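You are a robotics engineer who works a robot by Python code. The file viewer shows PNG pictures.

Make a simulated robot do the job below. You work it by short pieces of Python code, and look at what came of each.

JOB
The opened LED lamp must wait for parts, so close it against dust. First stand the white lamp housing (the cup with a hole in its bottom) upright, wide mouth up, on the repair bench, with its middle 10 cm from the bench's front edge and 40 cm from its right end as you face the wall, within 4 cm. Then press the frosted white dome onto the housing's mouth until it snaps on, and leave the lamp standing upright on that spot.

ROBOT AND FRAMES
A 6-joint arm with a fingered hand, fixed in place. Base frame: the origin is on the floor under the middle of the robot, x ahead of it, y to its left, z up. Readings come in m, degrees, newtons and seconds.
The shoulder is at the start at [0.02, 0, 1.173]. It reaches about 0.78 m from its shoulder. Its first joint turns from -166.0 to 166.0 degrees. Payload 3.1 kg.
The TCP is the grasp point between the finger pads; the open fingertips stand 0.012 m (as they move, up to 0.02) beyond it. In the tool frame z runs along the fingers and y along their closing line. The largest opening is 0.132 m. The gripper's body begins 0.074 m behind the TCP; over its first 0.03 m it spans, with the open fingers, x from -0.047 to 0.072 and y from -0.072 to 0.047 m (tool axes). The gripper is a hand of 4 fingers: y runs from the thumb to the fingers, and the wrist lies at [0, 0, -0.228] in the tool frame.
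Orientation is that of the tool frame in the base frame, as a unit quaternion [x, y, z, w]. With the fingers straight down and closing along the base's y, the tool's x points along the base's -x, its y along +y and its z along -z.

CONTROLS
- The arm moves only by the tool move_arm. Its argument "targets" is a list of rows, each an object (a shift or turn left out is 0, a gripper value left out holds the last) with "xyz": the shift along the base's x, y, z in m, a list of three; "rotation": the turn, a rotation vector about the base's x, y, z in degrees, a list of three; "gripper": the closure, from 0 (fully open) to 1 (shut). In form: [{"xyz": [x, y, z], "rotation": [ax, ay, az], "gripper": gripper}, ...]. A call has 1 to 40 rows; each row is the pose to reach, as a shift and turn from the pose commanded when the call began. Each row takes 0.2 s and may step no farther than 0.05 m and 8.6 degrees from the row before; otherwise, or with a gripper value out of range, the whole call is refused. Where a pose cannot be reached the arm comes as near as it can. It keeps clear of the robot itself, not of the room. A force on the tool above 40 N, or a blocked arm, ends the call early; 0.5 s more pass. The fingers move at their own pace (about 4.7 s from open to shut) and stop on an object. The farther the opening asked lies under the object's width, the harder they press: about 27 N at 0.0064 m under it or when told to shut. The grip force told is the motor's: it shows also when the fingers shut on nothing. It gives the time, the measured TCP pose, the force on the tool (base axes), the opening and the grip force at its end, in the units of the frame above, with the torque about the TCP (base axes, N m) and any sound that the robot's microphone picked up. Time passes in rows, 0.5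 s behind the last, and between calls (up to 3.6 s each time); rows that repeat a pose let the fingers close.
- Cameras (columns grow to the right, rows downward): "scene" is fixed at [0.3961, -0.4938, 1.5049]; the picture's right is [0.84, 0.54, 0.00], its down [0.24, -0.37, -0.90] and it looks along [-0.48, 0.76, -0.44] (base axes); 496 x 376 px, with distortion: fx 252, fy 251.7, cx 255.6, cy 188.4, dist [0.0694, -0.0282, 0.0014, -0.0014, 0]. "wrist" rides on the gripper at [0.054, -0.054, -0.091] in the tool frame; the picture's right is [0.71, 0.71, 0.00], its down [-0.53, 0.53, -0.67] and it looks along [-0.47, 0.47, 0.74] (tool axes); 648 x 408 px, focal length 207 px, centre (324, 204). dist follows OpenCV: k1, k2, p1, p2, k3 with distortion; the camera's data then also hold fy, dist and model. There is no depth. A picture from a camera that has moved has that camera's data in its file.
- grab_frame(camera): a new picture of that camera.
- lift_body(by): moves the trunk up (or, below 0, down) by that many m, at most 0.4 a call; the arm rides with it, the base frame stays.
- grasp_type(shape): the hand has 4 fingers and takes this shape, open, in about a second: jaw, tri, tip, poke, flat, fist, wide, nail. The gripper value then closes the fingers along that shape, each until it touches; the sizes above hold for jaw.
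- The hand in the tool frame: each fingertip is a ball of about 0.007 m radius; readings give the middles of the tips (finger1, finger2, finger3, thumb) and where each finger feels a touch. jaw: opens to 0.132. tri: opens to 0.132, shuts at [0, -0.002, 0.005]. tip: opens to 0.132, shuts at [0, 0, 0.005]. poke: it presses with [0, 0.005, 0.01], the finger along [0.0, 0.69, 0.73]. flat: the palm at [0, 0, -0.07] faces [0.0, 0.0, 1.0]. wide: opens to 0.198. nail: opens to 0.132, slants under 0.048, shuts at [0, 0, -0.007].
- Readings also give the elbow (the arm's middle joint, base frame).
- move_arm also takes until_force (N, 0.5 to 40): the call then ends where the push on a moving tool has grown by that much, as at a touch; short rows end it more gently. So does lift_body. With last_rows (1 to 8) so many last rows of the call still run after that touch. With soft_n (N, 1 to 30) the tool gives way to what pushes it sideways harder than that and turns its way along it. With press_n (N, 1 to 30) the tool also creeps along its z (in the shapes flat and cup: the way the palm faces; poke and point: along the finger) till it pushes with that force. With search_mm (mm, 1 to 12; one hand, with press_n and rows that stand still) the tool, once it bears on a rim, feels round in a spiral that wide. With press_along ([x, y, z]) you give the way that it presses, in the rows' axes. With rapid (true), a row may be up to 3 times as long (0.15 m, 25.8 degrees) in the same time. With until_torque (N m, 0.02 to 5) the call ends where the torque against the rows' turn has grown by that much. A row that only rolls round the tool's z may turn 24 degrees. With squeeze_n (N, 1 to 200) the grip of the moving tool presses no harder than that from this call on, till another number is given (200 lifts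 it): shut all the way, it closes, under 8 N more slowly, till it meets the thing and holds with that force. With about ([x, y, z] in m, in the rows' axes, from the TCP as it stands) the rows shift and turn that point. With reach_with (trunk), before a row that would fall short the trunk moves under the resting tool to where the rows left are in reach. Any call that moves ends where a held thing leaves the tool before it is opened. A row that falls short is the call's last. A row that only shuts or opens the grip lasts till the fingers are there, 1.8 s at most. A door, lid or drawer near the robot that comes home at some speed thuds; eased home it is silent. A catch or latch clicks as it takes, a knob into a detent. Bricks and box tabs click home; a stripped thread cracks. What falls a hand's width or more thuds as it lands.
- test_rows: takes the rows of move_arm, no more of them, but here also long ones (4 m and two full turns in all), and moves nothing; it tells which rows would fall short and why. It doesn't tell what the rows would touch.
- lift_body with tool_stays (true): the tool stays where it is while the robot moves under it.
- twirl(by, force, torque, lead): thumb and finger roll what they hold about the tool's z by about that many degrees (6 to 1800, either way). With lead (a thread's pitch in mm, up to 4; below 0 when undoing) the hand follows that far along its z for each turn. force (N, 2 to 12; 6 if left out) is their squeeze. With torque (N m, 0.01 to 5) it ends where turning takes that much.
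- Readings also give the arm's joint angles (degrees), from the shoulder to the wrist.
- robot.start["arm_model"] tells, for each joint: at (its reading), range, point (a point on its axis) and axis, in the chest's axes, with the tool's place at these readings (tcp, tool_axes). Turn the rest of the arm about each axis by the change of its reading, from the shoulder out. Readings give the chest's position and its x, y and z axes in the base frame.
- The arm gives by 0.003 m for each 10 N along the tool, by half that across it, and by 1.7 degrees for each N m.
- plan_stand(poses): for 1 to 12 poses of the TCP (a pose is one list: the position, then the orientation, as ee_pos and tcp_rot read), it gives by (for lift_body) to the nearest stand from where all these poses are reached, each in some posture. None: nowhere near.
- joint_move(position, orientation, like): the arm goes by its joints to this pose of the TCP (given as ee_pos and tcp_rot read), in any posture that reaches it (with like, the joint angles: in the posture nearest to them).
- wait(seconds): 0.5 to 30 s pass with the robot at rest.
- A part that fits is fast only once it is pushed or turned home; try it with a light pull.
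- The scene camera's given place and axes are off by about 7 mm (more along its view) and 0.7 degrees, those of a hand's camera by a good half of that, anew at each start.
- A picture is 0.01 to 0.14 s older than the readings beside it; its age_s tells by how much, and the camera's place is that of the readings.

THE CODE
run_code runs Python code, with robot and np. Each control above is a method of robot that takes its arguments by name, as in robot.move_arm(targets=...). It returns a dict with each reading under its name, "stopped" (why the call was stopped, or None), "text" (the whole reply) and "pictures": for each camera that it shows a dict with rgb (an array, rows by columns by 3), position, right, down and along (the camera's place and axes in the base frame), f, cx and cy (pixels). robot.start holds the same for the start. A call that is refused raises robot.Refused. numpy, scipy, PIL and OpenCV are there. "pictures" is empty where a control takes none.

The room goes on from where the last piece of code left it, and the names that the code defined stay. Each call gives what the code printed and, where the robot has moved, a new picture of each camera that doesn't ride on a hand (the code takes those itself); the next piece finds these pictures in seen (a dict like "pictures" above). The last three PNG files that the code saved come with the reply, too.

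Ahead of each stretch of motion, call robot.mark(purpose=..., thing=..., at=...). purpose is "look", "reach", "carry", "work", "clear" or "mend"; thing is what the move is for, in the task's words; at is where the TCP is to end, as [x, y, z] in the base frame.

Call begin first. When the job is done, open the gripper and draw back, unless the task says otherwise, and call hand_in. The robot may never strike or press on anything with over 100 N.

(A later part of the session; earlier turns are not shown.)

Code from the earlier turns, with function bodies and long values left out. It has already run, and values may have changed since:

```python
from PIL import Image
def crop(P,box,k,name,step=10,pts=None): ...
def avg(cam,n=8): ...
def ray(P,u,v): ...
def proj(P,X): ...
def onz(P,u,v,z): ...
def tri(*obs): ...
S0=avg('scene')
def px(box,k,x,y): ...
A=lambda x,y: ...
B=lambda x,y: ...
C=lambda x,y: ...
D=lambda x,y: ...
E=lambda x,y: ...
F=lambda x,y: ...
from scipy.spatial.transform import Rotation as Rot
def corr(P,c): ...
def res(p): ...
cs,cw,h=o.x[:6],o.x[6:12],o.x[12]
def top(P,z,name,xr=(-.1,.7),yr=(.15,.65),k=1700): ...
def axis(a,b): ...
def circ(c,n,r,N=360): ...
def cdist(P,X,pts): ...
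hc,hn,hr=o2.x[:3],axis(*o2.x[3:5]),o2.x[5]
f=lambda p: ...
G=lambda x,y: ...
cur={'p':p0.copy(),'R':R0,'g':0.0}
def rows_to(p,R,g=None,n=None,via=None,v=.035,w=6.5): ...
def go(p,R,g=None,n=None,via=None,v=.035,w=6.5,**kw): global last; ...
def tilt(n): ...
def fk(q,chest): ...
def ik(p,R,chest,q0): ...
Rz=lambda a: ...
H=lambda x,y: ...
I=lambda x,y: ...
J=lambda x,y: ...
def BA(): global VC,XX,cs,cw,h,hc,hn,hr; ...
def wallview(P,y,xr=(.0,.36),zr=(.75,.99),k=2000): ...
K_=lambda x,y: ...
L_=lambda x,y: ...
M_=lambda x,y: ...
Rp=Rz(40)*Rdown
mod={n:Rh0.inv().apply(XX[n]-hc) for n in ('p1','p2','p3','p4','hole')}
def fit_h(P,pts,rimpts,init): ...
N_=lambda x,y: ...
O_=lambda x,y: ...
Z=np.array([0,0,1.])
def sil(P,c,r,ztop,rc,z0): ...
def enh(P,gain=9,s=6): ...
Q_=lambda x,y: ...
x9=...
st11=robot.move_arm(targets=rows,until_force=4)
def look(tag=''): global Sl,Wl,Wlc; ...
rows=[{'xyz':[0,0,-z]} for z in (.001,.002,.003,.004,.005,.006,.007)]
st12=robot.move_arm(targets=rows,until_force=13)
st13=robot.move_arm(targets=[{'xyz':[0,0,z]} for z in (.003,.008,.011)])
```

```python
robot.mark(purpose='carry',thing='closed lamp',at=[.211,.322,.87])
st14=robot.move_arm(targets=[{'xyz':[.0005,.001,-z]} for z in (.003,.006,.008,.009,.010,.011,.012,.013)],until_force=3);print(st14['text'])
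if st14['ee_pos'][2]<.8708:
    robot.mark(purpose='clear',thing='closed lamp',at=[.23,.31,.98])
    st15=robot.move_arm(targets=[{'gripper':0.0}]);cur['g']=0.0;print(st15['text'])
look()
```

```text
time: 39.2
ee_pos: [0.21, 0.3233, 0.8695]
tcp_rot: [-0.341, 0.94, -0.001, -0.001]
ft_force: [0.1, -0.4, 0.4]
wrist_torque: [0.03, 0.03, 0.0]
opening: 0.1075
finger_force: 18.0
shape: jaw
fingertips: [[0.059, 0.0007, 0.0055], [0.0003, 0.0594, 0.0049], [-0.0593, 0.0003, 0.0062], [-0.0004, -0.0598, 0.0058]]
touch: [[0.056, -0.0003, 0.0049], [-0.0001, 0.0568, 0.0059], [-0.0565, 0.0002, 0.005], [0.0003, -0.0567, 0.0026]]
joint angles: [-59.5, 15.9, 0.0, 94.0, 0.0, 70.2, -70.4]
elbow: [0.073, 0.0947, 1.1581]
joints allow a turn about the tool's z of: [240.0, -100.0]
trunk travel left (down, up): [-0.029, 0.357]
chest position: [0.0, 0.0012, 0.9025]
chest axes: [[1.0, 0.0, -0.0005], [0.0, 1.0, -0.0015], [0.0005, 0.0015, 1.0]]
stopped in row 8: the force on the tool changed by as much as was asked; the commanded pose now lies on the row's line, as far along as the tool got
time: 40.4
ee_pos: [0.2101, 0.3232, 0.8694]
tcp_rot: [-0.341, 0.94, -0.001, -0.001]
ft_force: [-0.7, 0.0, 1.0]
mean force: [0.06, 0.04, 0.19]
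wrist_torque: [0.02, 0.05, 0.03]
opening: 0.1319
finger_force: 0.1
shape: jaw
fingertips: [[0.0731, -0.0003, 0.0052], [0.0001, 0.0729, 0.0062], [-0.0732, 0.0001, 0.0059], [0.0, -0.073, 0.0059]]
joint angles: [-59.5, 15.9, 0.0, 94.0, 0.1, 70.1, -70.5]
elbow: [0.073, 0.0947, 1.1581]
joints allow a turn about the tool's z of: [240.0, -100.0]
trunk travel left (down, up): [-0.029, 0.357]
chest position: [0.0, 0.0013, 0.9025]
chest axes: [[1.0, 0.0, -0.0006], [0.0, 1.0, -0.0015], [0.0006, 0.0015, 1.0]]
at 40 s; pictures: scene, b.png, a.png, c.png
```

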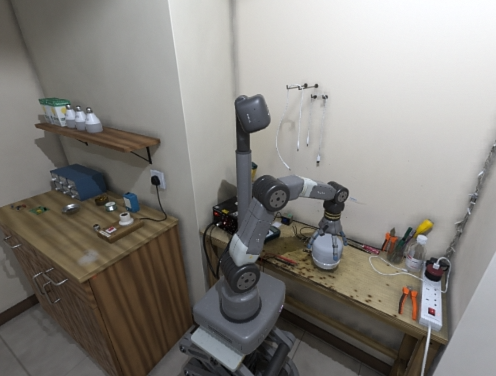

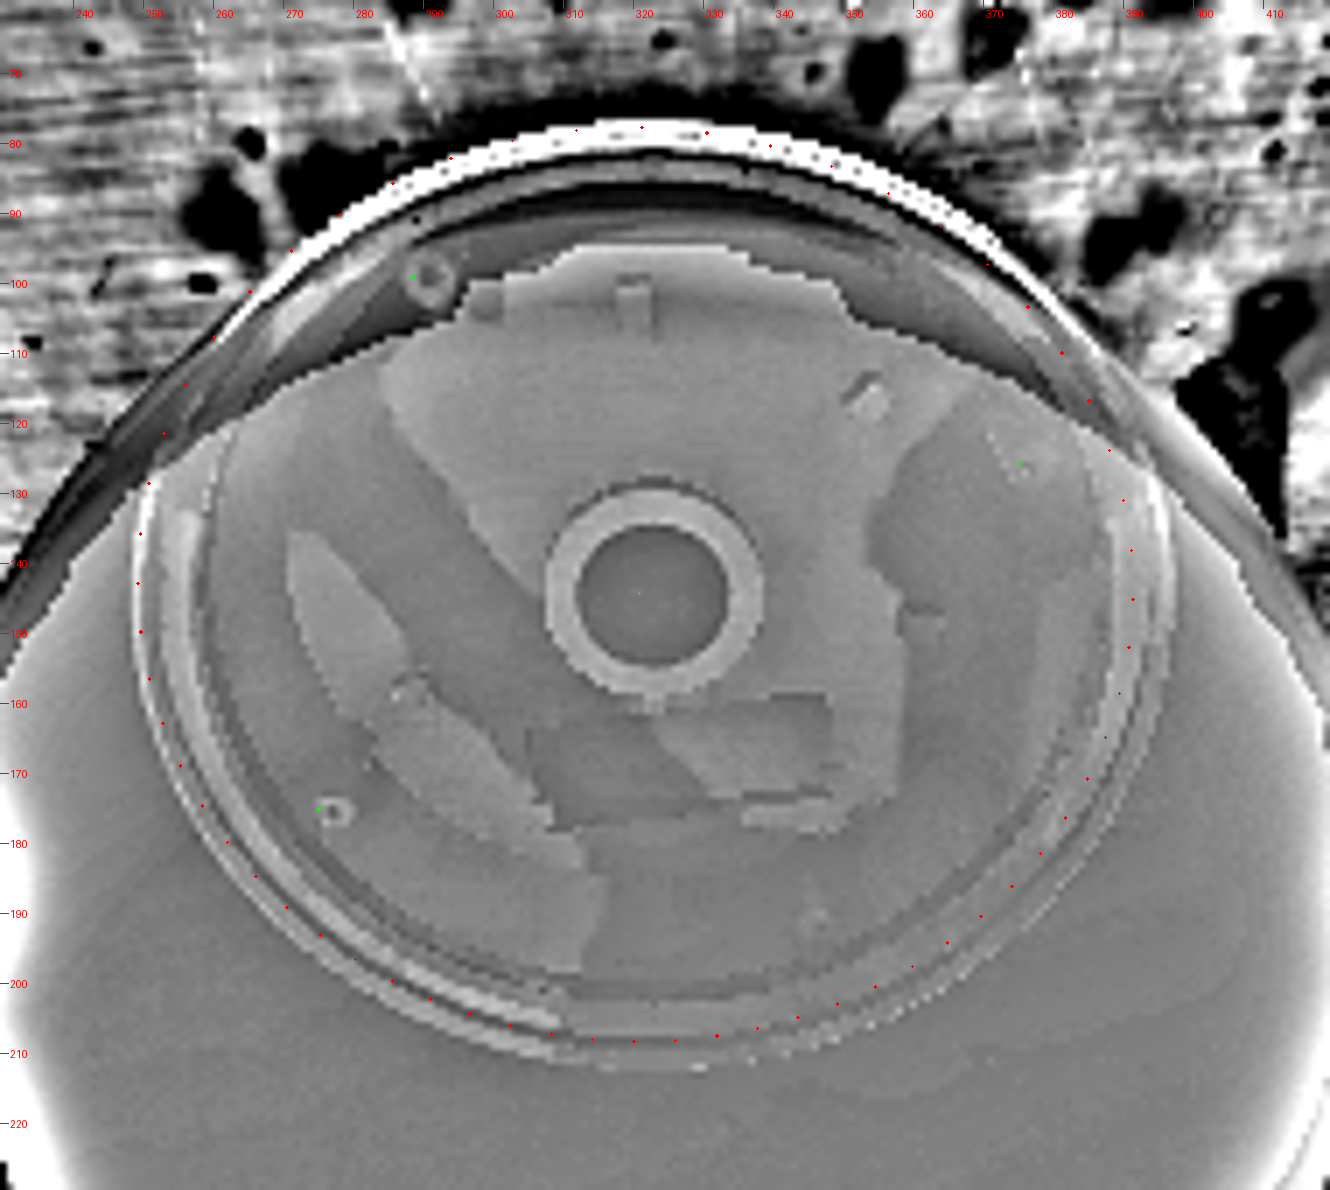

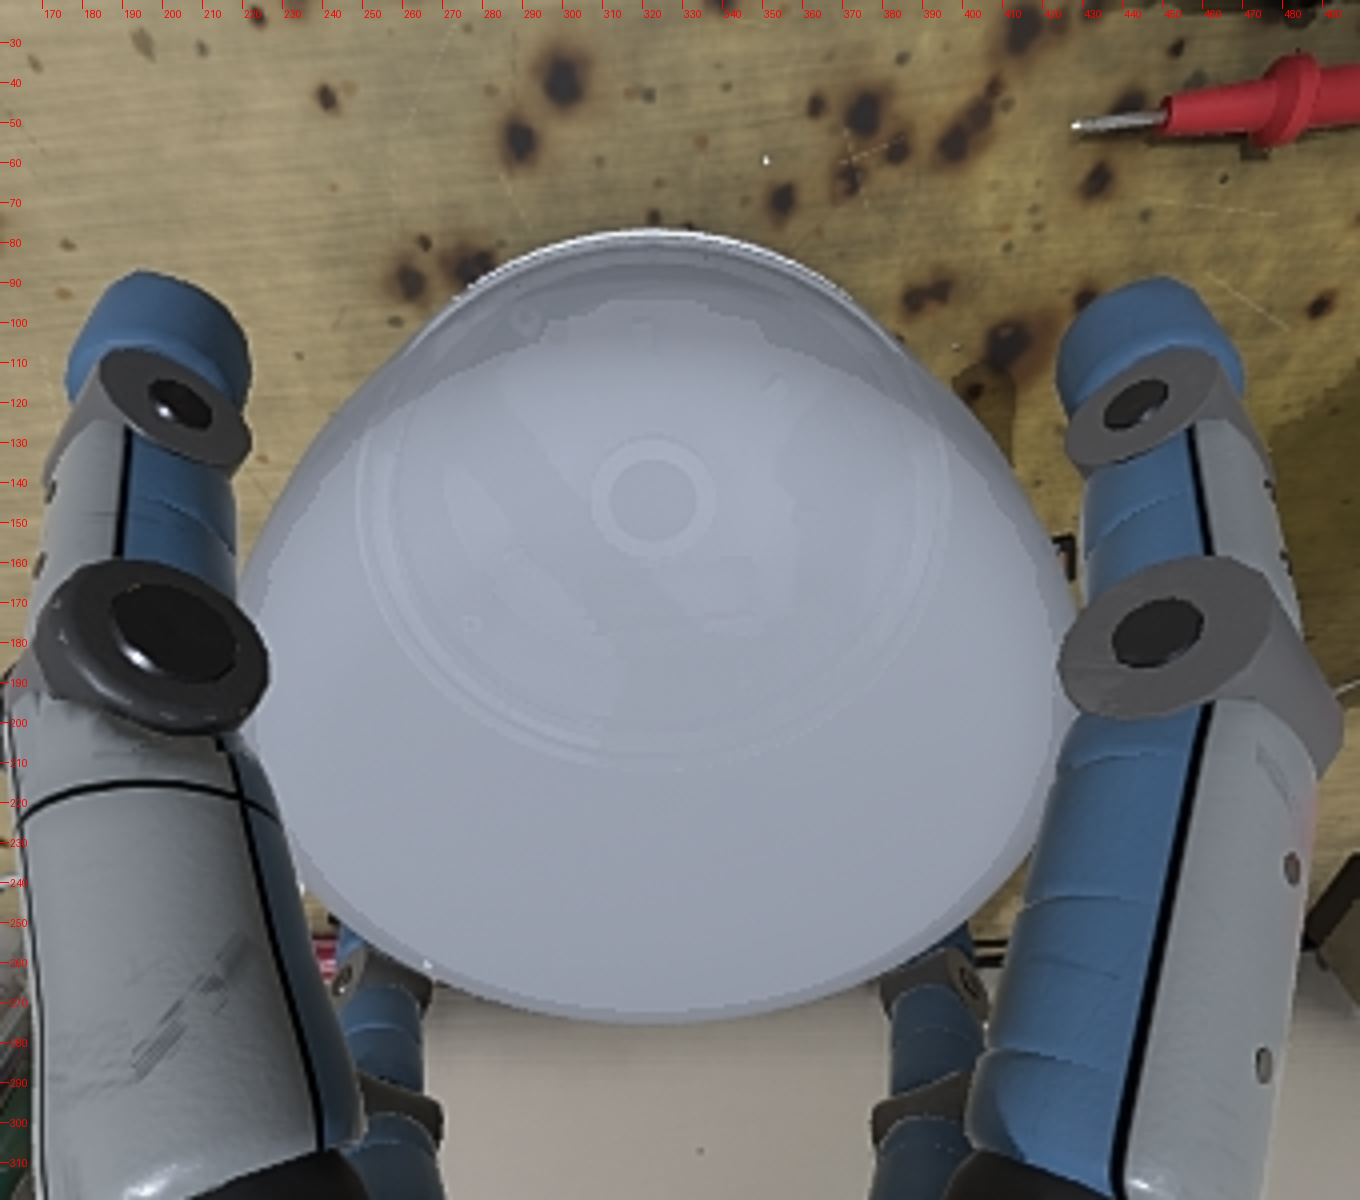

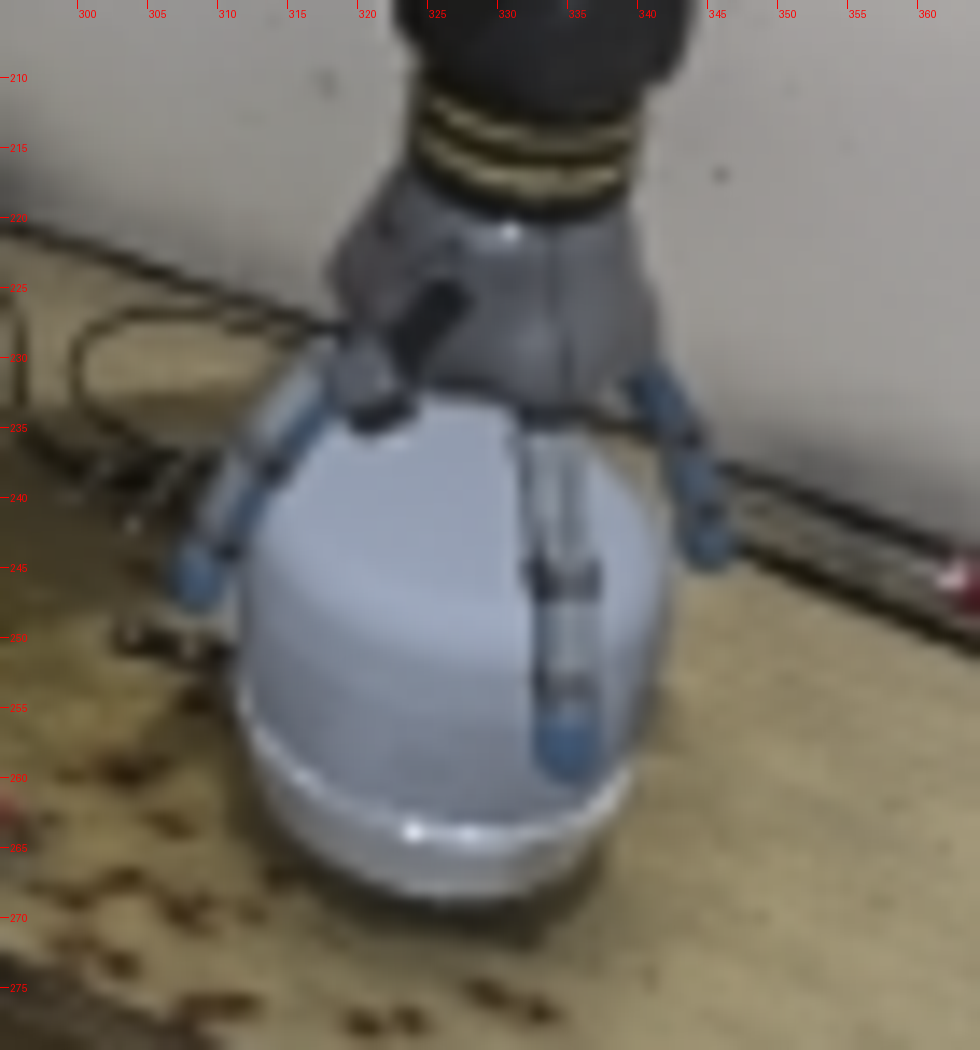

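```python
robot.mark(purpose='clear',thing='closed lamp',at=[.21,.323,1.0])
cur['p']=np.array(st15['ee_pos']);cur['R']=Rp
st16=go(cur['p']+[0,0,.13],Rp,n=7)
Wf=avg('wrist');Sf=avg('scene');Wfc=corr(Wf,cw)
c=np.array([.2101,.3222])
print('from right end',XX['corner'][0]-c[0],'from front',c[1]-XX['corner'][1])
Image.fromarray(Wf['rgb']).resize((1296,816),Image.LANCZOS).save('w.png')
top(Wfc,h,'a.png',(-.05,.68),(.17,.6),1800)
a=Image.fromarray(S0['rgb']).crop((270,200,460,345)).resize((950,725),Image.BICUBIC);b=Image.fromarray(Sf['rgb']).crop((270,200,460,345)).resize((950,725),Image.BICUBIC)
Image.fromarray(np.hstack([a,b])).save('c.png')
```

```text
time: 42.2
ee_pos: [0.2095, 0.3239, 0.9973]
tcp_rot: [-0.341, 0.94, -0.001, -0.001]
ft_force: [0.4, -0.1, -0.4]
wrist_torque: [0.02, 0.0, 0.01]
opening: 0.1319
finger_force: 0.1
shape: jaw
fingertips: [[0.0731, -0.0003, 0.0052], [0.0001, 0.0729, 0.0062], [-0.0732, 0.0001, 0.0059], [0.0, -0.073, 0.0059]]
joint angles: [-59.5, 16.4, 0.0, 66.2, 0.1, 97.5, -70.4]
elbow: [0.0765, 0.0932, 1.1591]
joints allow a turn about the tool's z of: [240.0, -100.0]
trunk travel left (down, up): [-0.029, 0.357]
chest position: [0.0, 0.0013, 0.9025]
chest axes: [[1.0, 0.0, -0.0005], [0.0, 1.0, -0.0015], [0.0005, 0.0015, 1.0]]
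from right end 0.4012704161755402 from front 0.0974577328337781
at 42 s; pictures: scene, w.png, a.png, c.png
```

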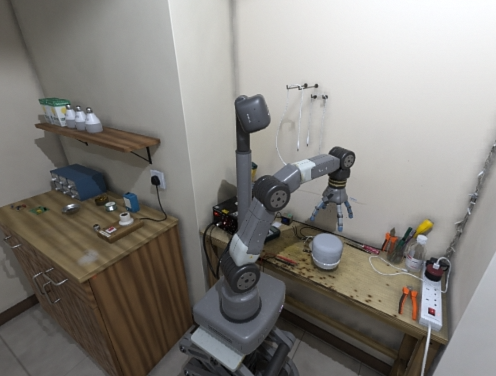

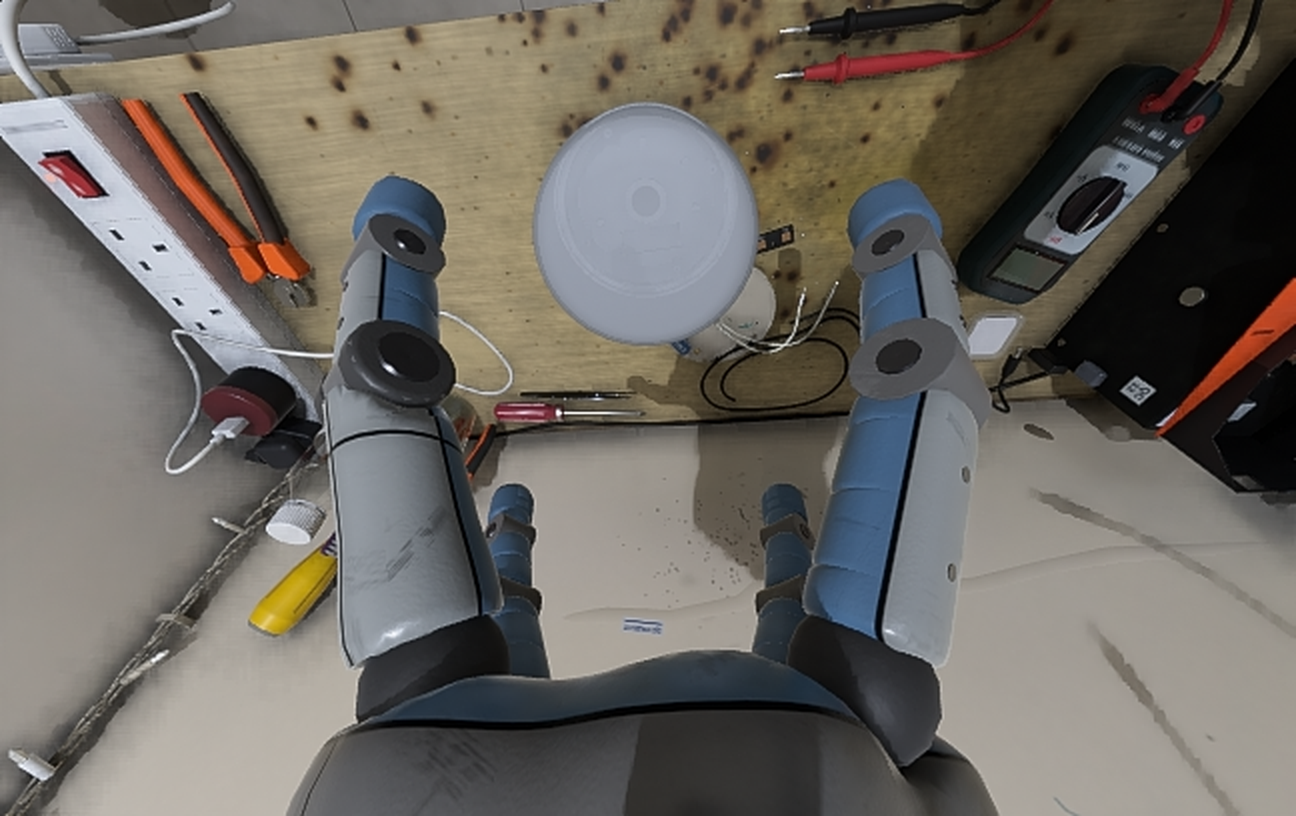

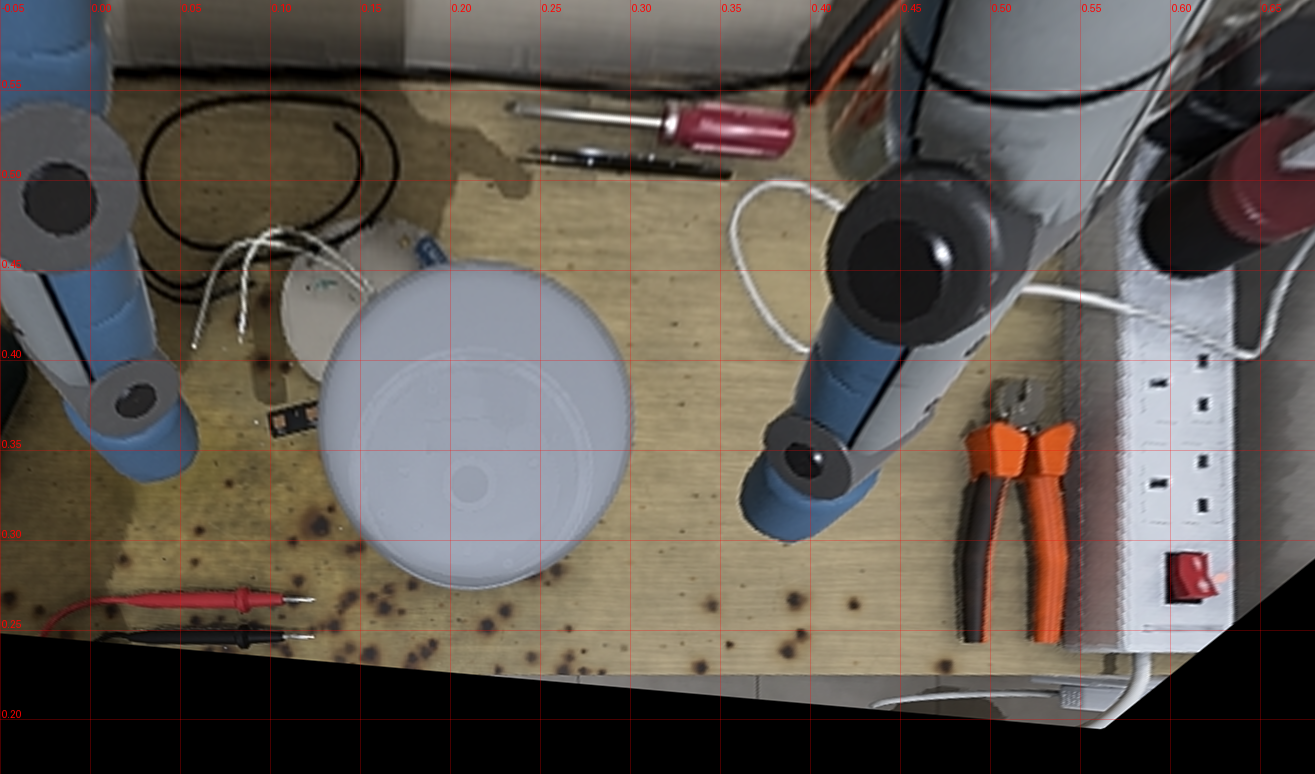

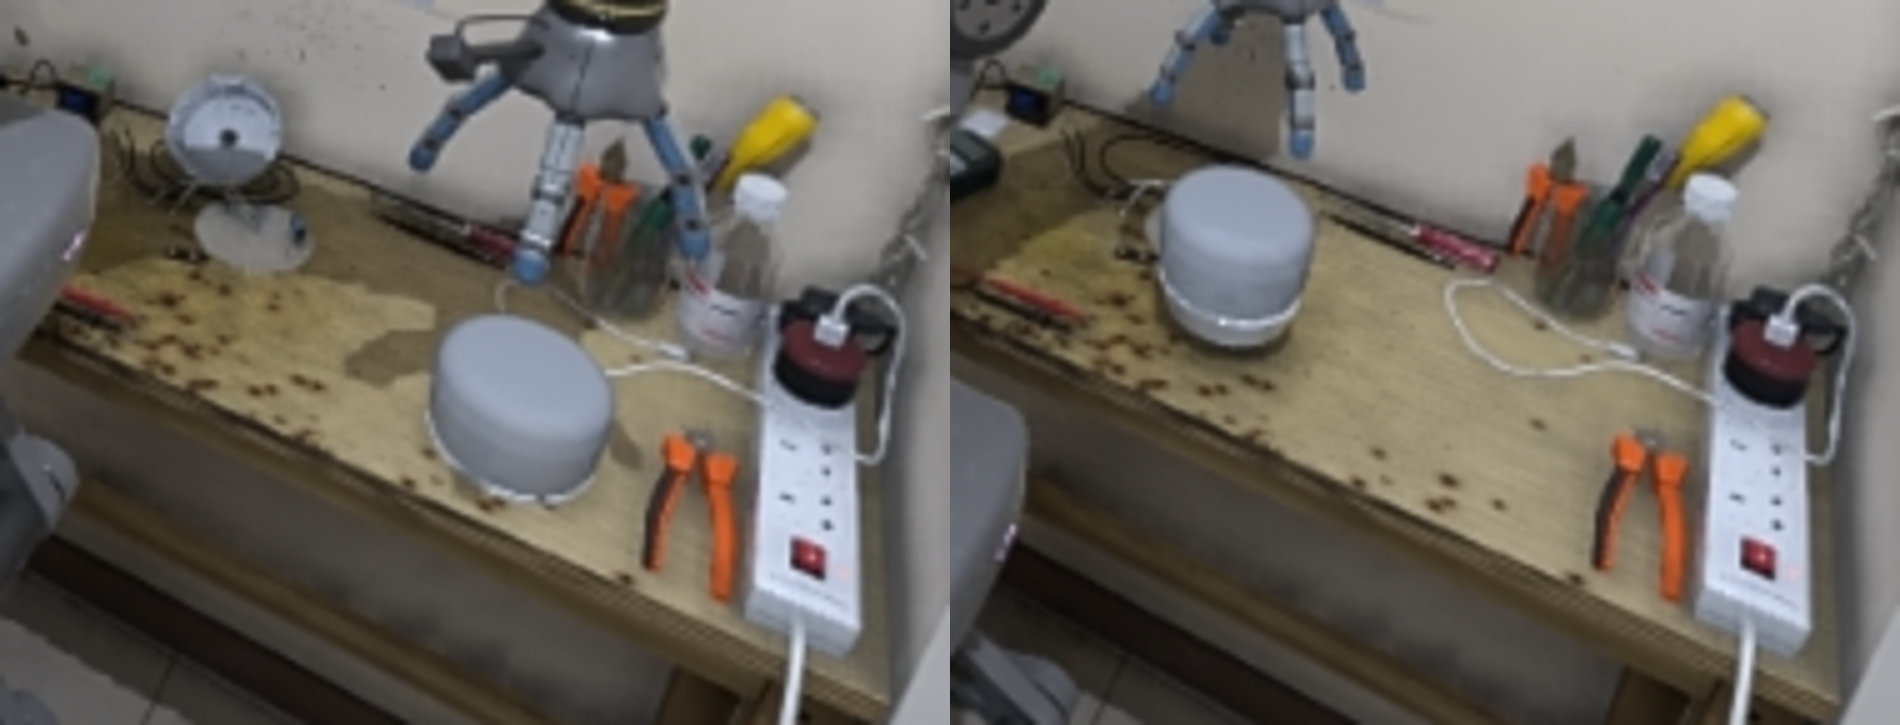

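Request:
hand_in()

```text
Handed in.
```

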